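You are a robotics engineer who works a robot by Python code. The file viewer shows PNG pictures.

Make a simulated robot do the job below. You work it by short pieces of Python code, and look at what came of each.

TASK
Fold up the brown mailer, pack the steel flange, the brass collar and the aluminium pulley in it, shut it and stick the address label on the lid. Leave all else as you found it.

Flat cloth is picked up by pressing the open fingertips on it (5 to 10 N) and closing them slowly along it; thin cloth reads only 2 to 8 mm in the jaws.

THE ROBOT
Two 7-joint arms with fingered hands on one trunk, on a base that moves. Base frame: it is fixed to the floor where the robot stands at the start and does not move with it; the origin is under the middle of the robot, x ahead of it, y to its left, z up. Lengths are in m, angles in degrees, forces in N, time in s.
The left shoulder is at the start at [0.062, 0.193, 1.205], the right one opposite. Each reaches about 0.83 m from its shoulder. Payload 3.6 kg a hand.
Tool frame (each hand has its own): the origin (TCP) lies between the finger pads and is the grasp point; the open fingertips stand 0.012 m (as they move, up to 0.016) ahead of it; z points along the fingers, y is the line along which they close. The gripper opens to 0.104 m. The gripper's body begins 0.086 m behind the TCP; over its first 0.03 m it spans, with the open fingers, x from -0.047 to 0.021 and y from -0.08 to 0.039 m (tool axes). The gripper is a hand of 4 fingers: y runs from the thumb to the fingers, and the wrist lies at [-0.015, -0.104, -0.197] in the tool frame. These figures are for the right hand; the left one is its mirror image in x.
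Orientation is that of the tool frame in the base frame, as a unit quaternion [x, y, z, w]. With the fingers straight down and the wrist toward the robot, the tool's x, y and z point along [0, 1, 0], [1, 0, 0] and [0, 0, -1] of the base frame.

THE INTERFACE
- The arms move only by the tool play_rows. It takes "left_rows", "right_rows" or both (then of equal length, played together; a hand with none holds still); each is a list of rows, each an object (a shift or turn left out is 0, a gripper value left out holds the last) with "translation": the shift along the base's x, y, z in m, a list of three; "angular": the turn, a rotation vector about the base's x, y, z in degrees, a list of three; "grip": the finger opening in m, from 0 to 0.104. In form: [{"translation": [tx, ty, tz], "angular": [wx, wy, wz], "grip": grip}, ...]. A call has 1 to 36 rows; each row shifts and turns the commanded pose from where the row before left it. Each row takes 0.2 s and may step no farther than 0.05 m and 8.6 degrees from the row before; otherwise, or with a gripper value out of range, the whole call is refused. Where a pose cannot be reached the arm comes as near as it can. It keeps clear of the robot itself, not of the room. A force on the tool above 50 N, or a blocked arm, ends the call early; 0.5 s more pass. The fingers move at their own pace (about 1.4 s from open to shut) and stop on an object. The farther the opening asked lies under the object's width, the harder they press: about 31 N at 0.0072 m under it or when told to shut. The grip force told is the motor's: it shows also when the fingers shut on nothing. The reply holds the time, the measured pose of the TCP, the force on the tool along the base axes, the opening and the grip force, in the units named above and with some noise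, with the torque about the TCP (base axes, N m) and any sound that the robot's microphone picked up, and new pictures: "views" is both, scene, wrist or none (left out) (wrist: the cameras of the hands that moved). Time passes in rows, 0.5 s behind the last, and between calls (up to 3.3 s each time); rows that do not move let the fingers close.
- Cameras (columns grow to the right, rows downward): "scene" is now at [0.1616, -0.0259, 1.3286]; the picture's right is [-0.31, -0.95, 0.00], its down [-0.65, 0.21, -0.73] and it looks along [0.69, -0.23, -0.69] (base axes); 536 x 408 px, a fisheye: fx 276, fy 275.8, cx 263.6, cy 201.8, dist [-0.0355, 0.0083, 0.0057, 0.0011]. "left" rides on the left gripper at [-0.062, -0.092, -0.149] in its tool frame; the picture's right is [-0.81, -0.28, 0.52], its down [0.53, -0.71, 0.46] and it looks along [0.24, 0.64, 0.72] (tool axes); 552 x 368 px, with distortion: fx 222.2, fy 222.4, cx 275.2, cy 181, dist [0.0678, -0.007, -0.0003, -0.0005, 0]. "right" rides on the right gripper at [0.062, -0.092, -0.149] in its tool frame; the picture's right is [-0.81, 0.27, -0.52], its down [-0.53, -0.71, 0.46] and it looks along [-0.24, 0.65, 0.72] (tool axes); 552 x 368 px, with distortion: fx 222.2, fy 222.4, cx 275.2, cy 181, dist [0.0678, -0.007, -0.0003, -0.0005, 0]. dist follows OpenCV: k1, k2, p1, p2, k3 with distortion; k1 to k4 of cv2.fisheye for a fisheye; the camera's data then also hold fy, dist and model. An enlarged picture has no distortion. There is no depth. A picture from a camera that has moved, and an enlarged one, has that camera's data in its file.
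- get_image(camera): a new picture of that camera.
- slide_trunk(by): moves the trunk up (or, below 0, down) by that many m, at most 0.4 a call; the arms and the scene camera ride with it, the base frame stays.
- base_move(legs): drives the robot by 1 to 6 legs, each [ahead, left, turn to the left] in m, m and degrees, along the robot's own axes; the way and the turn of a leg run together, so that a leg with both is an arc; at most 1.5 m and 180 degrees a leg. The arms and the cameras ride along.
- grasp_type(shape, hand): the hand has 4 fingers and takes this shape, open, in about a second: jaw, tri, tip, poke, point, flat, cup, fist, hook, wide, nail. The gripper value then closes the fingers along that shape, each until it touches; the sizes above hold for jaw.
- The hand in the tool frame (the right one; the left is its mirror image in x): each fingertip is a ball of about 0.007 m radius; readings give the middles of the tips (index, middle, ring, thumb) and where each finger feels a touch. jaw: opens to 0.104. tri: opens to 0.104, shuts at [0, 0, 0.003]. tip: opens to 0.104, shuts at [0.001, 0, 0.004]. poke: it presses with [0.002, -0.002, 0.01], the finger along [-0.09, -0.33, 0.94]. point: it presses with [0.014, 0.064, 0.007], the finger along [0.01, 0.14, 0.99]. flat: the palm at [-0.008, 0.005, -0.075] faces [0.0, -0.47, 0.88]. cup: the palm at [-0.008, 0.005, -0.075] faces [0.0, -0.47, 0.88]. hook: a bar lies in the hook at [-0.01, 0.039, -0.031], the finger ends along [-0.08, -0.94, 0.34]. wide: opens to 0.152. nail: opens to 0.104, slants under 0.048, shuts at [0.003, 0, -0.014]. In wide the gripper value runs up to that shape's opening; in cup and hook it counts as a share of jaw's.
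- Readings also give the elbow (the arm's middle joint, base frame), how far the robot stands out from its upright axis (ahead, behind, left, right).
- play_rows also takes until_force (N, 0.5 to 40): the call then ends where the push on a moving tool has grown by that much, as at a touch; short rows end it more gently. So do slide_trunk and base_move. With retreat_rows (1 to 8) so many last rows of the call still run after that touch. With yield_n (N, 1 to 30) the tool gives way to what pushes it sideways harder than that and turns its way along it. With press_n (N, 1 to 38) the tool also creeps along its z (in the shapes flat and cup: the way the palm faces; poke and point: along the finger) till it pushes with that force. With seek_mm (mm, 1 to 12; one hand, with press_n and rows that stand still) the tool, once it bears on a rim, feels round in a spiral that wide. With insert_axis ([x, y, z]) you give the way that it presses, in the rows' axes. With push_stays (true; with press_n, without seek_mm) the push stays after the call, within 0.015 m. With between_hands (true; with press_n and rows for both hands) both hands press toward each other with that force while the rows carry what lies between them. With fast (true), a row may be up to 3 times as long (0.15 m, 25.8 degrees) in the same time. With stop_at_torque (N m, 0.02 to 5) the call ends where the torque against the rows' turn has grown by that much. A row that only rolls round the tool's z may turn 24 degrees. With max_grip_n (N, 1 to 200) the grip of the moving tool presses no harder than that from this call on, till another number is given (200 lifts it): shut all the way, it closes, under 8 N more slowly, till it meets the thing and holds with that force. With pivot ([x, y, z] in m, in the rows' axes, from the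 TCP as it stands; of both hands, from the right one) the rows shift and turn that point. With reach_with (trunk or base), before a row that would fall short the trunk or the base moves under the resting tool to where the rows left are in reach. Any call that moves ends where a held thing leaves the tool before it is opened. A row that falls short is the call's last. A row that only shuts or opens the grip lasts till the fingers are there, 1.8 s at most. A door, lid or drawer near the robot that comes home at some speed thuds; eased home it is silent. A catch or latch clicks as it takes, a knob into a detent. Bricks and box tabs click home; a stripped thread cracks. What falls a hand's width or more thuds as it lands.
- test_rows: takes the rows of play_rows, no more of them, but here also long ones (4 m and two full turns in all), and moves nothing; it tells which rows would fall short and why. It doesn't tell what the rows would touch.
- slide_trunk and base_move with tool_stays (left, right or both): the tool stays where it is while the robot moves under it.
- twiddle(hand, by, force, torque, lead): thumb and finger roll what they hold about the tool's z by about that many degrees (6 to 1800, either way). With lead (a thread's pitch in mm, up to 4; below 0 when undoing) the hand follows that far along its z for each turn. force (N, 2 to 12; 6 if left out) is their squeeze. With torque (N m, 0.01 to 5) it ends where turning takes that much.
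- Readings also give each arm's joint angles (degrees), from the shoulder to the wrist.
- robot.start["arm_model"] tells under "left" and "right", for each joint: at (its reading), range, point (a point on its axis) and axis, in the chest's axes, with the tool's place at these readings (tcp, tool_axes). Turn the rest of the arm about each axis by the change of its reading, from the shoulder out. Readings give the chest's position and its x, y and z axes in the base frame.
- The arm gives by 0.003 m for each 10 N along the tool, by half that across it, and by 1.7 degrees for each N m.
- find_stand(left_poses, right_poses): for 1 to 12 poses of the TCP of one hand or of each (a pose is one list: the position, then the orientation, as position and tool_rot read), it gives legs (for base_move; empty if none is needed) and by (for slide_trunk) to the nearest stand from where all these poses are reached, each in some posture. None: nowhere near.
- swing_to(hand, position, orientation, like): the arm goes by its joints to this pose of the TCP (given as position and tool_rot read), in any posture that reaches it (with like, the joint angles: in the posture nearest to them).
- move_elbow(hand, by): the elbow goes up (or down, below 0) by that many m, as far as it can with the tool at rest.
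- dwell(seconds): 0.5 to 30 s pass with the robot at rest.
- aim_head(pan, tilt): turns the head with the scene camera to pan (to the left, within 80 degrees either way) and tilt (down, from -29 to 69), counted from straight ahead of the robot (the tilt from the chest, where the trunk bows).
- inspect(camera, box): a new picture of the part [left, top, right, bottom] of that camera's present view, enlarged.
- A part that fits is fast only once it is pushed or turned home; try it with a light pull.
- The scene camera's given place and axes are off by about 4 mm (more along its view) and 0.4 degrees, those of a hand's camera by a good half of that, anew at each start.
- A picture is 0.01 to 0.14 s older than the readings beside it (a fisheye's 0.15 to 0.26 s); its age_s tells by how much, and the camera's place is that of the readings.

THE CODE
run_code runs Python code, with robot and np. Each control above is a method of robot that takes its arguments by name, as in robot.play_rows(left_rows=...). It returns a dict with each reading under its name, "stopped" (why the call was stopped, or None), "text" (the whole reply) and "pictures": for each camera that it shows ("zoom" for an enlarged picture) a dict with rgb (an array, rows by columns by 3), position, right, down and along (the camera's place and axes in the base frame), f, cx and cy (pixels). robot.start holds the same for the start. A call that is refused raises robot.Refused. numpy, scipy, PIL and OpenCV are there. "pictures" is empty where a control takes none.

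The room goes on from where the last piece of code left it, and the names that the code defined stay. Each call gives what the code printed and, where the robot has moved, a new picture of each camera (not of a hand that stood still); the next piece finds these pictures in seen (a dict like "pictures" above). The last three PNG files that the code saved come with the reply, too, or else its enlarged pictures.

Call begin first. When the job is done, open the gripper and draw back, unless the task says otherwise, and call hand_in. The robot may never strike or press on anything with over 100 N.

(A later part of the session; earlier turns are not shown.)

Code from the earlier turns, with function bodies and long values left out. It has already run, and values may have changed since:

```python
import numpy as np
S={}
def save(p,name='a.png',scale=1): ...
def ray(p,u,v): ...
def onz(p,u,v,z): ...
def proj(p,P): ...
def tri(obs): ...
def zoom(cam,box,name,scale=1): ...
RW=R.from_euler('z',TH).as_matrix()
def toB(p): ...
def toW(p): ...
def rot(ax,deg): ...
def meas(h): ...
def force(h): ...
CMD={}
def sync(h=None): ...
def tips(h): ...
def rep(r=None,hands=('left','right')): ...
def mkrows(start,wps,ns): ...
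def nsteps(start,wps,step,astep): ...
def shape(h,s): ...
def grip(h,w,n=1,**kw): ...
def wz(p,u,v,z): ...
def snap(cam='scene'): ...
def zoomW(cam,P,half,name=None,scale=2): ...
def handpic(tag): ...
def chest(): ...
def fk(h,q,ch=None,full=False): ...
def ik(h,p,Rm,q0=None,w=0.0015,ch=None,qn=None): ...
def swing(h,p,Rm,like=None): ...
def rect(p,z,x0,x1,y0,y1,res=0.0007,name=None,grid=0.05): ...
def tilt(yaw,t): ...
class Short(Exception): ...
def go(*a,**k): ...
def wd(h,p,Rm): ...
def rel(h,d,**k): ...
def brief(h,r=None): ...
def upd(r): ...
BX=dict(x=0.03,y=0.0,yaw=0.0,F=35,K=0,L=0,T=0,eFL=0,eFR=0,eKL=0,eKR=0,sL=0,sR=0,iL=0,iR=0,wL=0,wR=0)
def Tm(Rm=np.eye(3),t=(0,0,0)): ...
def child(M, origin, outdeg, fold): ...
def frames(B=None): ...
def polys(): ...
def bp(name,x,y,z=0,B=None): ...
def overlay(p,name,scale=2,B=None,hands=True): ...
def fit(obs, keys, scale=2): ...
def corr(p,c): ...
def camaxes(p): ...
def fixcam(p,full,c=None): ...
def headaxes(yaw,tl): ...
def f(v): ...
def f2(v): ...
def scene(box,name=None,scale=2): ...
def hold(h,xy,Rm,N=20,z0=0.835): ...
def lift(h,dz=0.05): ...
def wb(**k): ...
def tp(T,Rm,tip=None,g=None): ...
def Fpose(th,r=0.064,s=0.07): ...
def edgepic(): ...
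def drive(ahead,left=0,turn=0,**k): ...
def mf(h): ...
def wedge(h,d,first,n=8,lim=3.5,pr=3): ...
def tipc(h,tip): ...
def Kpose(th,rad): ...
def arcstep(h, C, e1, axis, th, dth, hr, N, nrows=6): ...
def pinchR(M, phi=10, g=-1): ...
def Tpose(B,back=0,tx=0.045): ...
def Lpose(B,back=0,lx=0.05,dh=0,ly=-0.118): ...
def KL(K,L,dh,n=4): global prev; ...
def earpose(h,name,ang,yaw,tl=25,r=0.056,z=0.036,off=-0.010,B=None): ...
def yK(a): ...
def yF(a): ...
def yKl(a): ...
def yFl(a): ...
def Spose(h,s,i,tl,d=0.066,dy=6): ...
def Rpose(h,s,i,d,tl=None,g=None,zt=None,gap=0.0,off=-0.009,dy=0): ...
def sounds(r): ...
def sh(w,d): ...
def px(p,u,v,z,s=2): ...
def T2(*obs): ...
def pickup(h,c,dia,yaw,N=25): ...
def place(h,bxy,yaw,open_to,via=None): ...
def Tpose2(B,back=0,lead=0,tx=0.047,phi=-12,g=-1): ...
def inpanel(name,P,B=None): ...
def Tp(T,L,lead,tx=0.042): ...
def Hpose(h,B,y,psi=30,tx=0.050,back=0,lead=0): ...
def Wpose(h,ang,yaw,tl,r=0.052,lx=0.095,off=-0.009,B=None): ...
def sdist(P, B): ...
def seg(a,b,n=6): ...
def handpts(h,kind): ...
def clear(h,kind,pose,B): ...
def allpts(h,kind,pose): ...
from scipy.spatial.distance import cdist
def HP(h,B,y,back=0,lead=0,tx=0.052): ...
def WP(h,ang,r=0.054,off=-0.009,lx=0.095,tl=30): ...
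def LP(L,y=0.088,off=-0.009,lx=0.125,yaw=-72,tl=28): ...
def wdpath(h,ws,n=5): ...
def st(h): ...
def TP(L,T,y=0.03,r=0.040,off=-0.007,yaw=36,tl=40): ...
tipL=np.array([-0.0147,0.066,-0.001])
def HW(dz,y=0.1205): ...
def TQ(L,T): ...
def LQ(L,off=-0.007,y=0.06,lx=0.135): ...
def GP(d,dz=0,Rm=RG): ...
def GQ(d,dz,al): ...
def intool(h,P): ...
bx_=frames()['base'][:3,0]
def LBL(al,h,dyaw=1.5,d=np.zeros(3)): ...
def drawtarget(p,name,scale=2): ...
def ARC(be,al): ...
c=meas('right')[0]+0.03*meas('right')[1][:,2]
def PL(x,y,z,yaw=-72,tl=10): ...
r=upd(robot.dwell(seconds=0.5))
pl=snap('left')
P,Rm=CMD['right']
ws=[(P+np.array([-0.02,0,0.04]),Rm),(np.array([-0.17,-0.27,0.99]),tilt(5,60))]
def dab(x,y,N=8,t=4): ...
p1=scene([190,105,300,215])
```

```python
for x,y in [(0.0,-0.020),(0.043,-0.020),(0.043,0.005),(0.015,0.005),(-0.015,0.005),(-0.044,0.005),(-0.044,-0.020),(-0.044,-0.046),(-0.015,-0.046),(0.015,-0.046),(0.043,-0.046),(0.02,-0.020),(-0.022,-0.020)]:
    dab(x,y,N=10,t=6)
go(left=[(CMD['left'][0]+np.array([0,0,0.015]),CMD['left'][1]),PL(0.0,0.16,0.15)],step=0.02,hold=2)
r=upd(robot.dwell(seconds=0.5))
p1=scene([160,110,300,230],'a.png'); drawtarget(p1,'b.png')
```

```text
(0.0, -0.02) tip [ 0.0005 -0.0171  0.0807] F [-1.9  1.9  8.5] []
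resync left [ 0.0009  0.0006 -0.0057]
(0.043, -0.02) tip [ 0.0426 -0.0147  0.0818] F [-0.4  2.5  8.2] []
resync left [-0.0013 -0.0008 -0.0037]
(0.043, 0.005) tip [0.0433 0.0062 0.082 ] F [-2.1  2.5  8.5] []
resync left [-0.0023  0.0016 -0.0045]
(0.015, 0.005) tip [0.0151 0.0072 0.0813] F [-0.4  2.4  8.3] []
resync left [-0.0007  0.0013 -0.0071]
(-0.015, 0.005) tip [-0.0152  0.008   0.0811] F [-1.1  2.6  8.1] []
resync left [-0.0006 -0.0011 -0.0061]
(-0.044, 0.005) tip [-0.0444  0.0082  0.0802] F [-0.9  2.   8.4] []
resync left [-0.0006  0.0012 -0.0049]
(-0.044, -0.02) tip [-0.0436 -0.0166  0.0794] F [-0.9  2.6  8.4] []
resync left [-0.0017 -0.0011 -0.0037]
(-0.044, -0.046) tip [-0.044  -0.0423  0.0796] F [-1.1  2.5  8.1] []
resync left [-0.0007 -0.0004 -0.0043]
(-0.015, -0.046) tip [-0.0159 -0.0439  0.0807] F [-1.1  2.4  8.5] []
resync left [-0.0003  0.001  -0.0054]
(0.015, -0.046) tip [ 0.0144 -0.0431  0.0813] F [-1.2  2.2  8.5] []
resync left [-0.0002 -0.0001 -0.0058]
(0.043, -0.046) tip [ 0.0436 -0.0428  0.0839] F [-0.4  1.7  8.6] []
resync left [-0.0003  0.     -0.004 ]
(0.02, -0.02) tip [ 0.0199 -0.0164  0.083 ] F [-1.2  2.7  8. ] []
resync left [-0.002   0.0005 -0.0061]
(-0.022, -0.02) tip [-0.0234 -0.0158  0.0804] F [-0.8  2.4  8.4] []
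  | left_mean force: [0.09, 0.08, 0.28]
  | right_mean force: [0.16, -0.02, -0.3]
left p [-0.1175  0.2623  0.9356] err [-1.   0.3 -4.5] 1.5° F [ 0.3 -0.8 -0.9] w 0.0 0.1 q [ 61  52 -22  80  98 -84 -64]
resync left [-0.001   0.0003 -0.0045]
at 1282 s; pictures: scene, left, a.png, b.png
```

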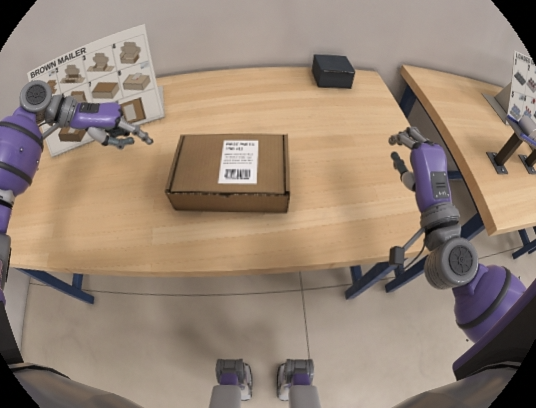

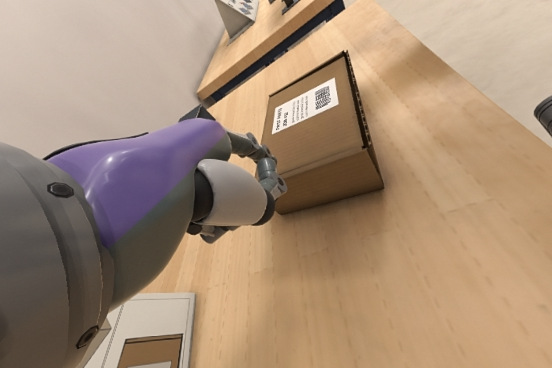

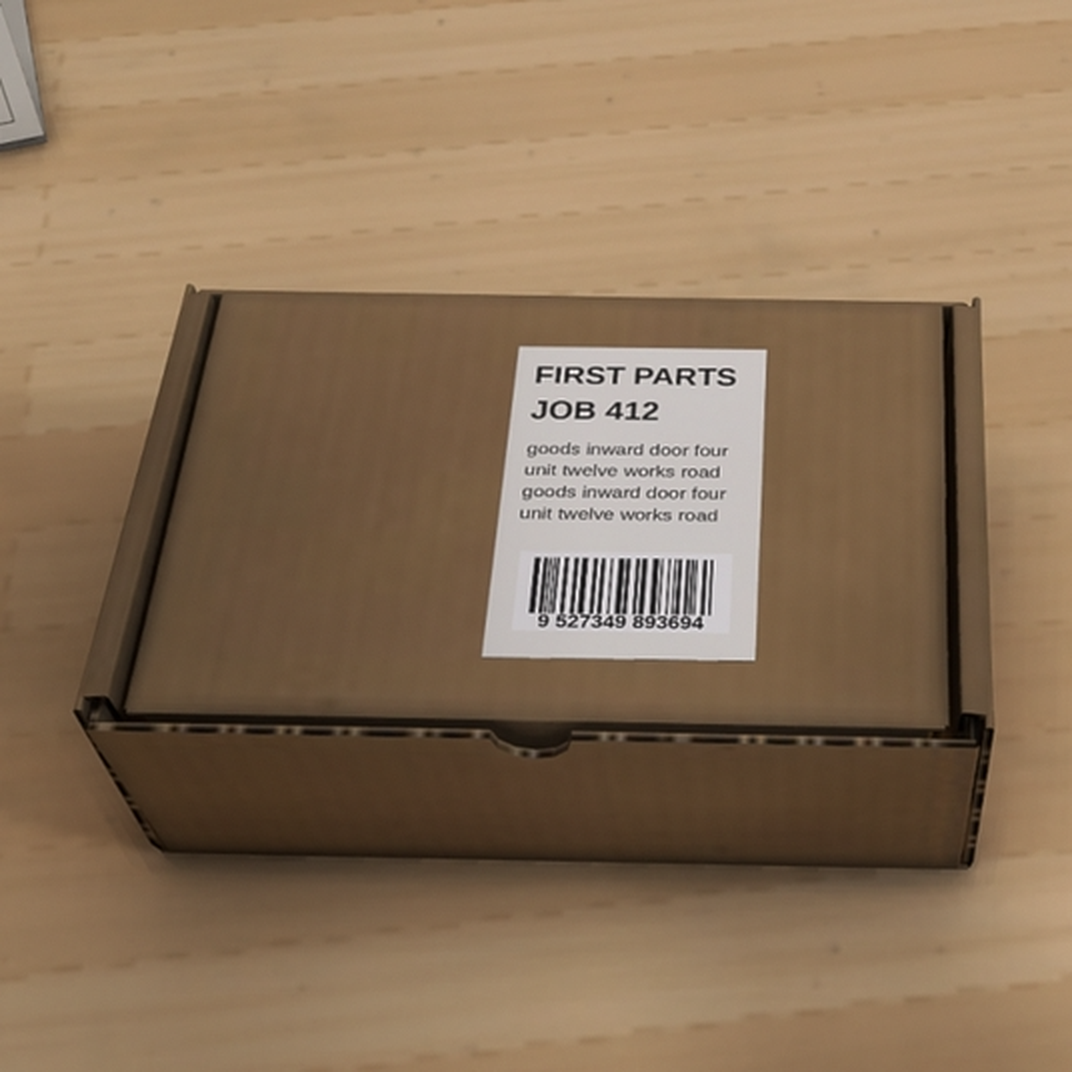

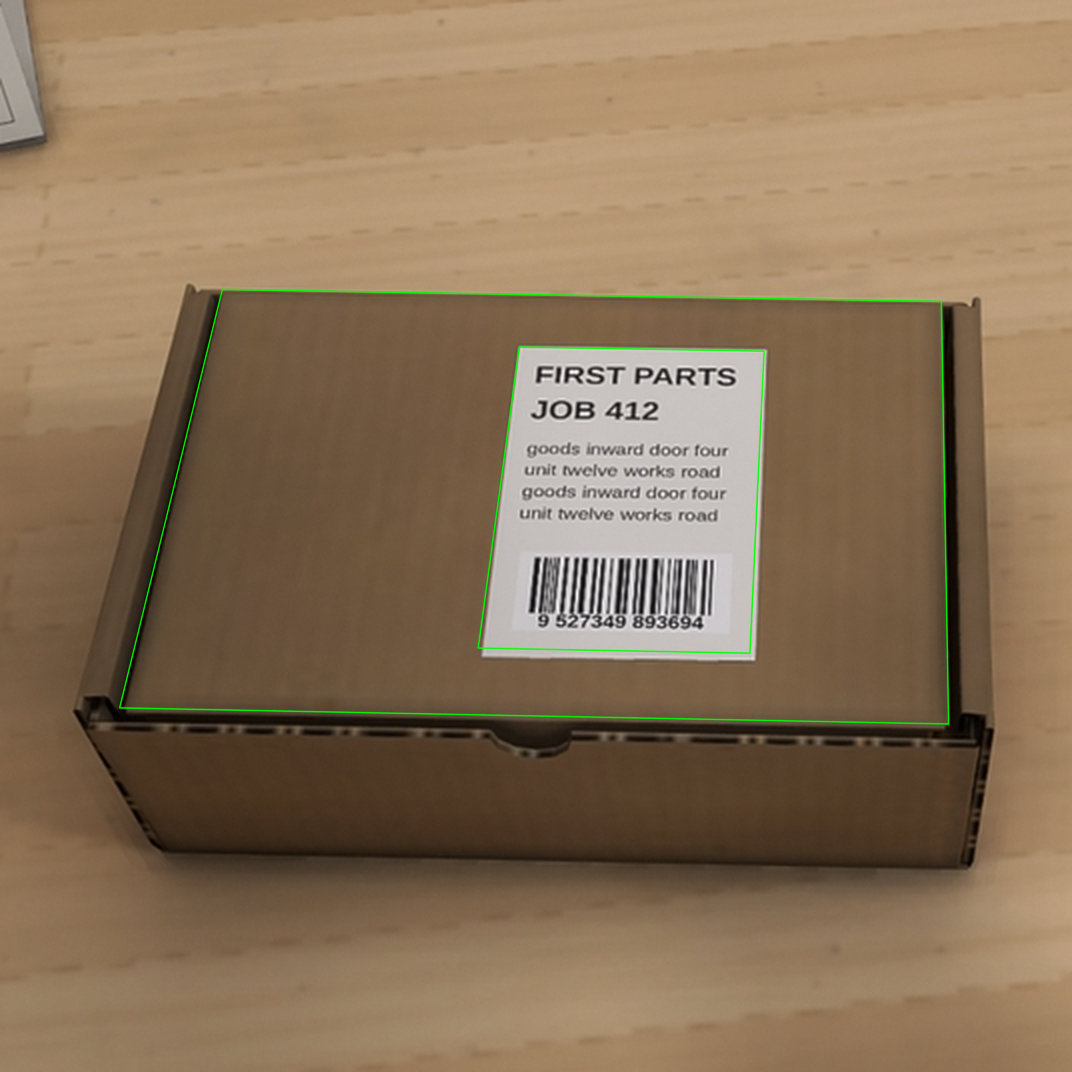

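```python
go(left=[PL(-0.02,-0.02,0.12,tl=8),PL(-0.02,-0.02,0.096,tl=8)],step=0.025,hold=2,quiet=True)
r=go(left=[PL(-0.02,-0.02,0.074,tl=8)],step=0.0015,until_force=3,quiet=True)
P,Rm=CMD['left']
r=go(left=[(P+bx_*0.012,Rm)],step=0.002,hold=2,press_n=5,insert_axis=[0,0,-1],quiet=True); st('left'); print(inpanel('base',tips('left')[0]))
r=rel('left',[0,0,0.02],step=0.006,hold=2,quiet=True)
r=upd(robot.dwell(seconds=0.5))
p1=scene([160,110,300,230]); drawtarget(p1,'b.png')
```

```text
STOPPED: stopped in row 12 (left hand): the force on the tool changed by as much as was asked; the commanded pose now lies on the row's line, as far along as the tool got
  | left_touch: [[-0.0135, 0.0619, 0.0047], -, -, -]
  | stopped in row 12 (left hand): the force on the tool changed by as much as was asked; the commanded pose now lies on the row's line, as far along as the tool got
left p [-0.1396  0.0824  0.8739] err [0. 0. 0.] 0.0° F [ 0.6 -0.8  2.4] w 0.096 0.0 q [ 56  40 -33  98  79 -68 -43]
  l F [-2.9  0.8  5.3] tq [-0.32 -0.05 -0.2 ] q [57.0, 38.0, -33.0, 95.0, 80.0, -69.0, -45.0] touch [[-0.0141, 0.0619, 0.0048], None, None, None]
[-0.0105 -0.0161  0.0806]
at 1292 s; pictures: scene, left, b.png
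```

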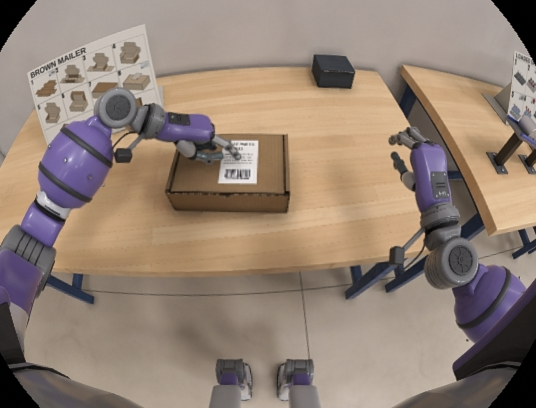

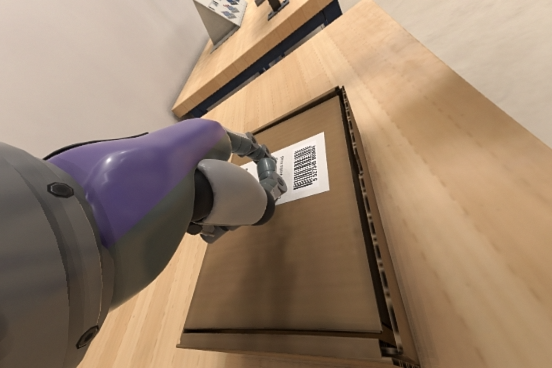

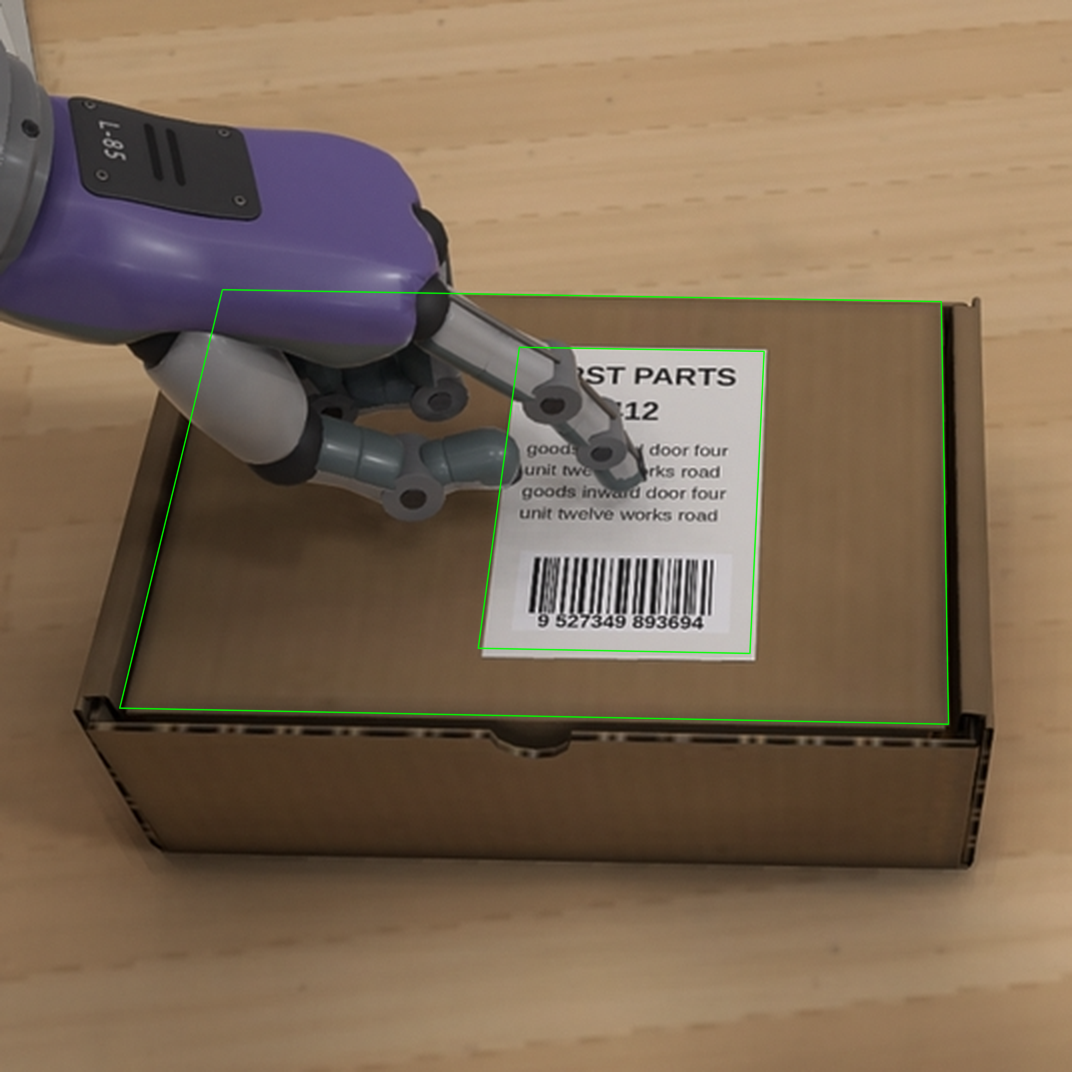

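```python
P,Rm=CMD['left']
wl=[(P+np.array([0,0.02,0.05]),Rm),(np.array([-0.24,0.30,1.0]),tilt(-40,20))]; print(wdpath('left',wl))
go(left=wl,step=0.025)
shape('left','jaw'); shape('right','jaw')
r=upd(robot.play_rows(left_rows=[{'grip':0.104}],right_rows=[{'grip':0.104}]))
drive(-0.08,0,0)
r=upd(robot.dwell(seconds=15)); sounds(r); print(S['left_grip_width'],S['right_grip_width'],S.get('left_touch'),S.get('right_touch'))
c=bp('base',0,0,0.05)
p1=zoomW('scene',c,70,'a.png',2); pl=zoomW('left',c,85,'b.png',2); save(snap('scene'),'c.png',2)
```

```text
[0.438, 0.435, 0.433, 0.431, 0.394, 0.367, 0.35, 0.344]
left p [-0.2381  0.2997  0.996 ] err [ 1.9 -0.3 -4. ] 0.8° F [ 0.6  0.3 -0.5] w 0.0959 0.1 q [ -4  55  41 122  98 -63 -35]
resync left [ 0.0019 -0.0003 -0.004 ]
left jaw [[-0.0062, 0.059, 0.0034], [0.0115, 0.0514, 0.0036], [0.0271, 0.0484, 0.002], [-0.0009, -0.0554, 0.0028]] None
right jaw [[0.006, 0.0583, 0.0039], [-0.0108, 0.0558, 0.0057], [-0.0274, 0.0502, 0.0023], [0.0002, -0.0582, 0.0014]] None
None robot at [-0.7093 -0.037 ] -0.1999999999999993
0.0993 0.1016 None None
at 1314 s; pictures: scene, right, left, a.png, b.png, c.png
```

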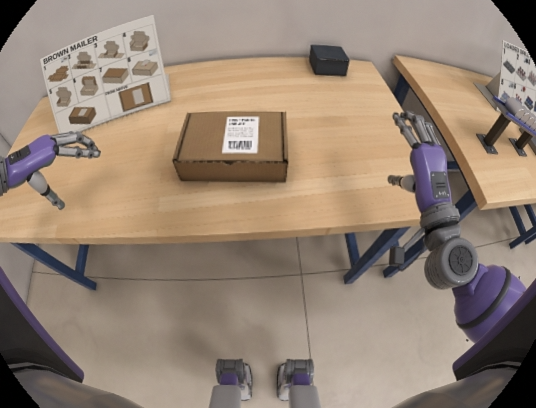

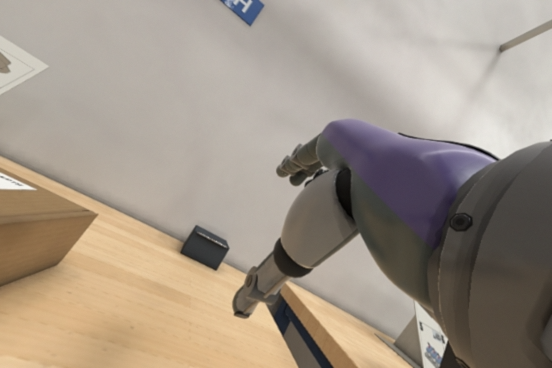

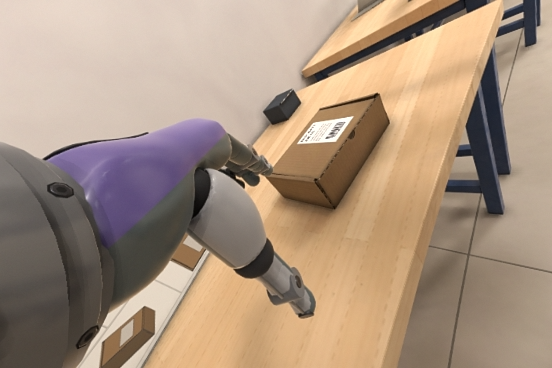

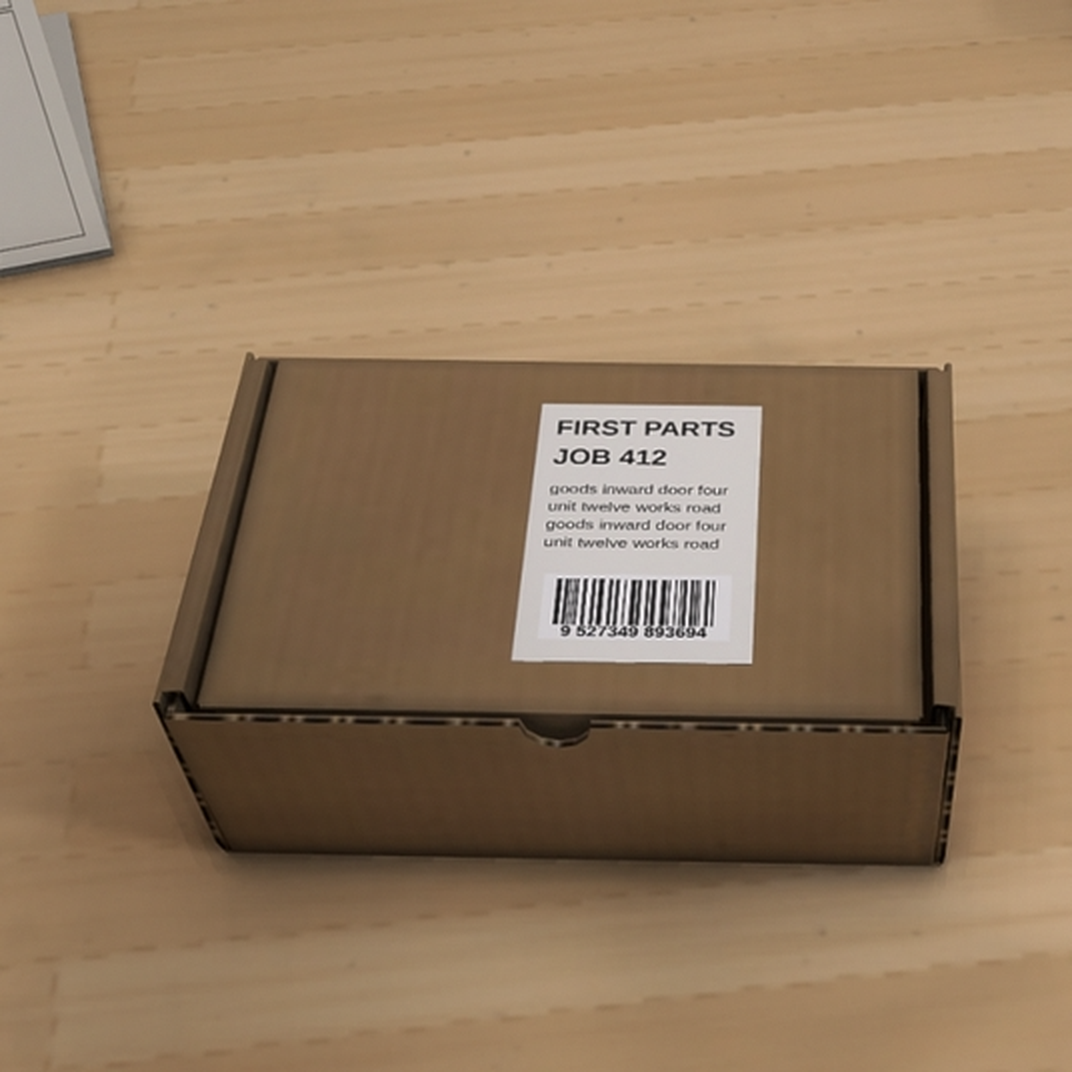

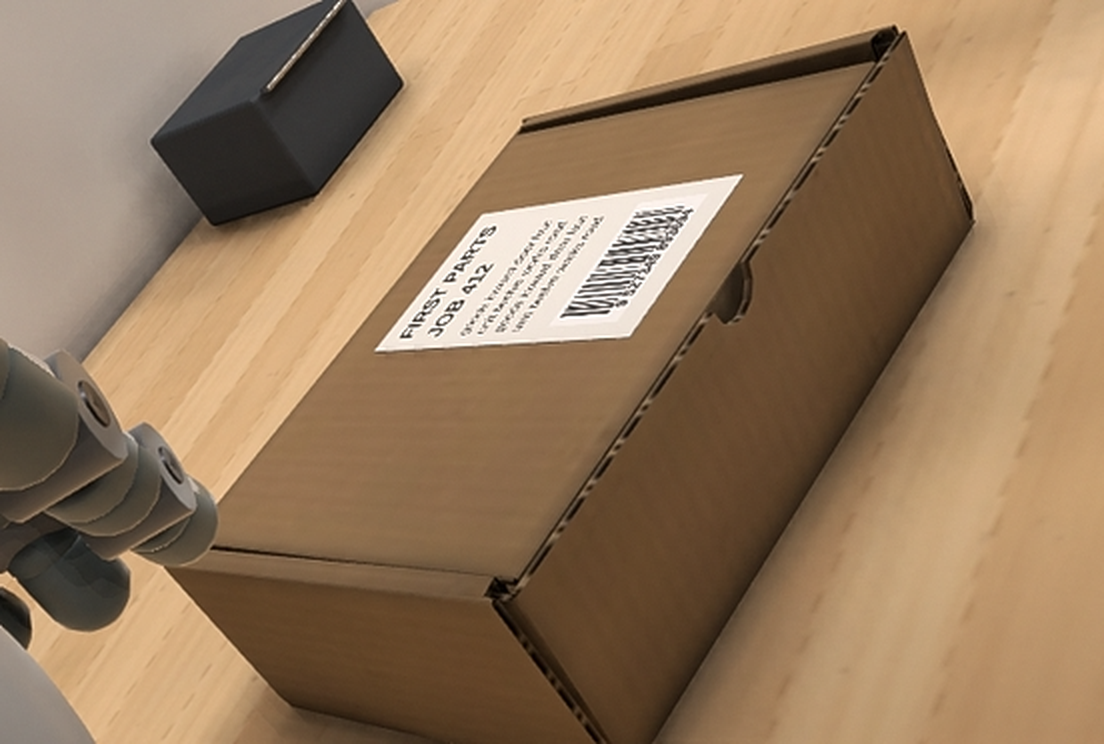

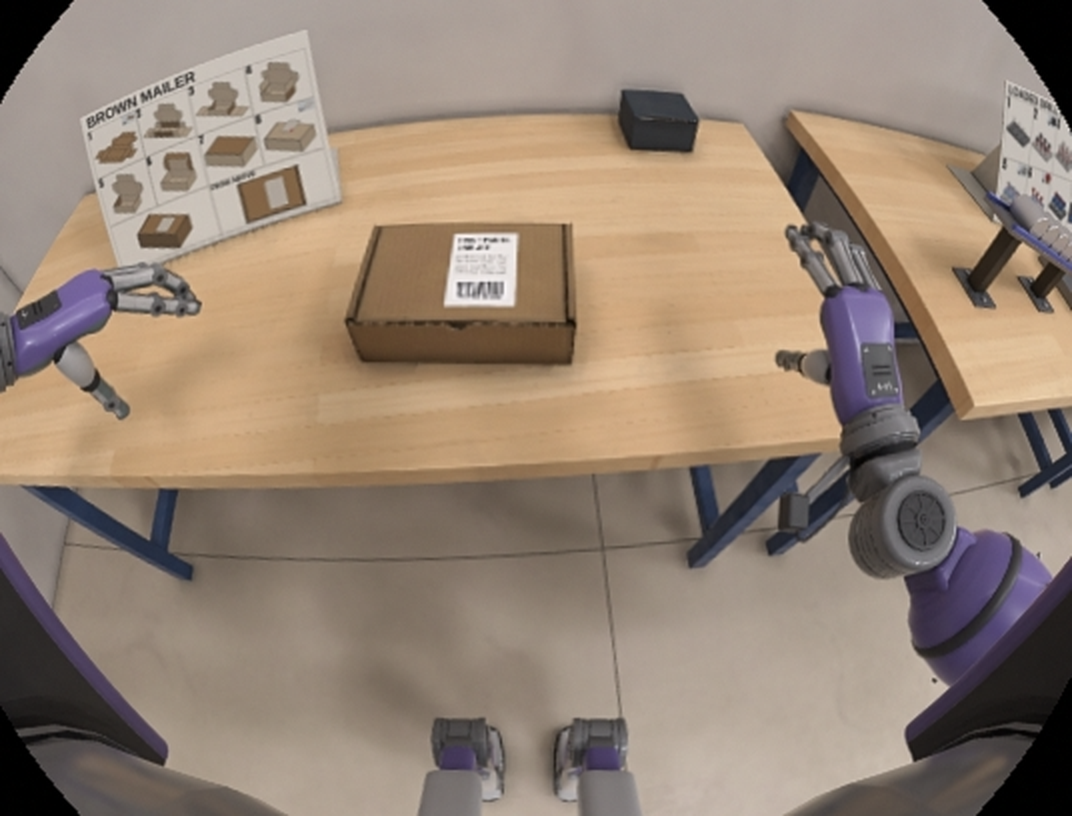

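Request:
hand_in()

```text
Handed in.
```

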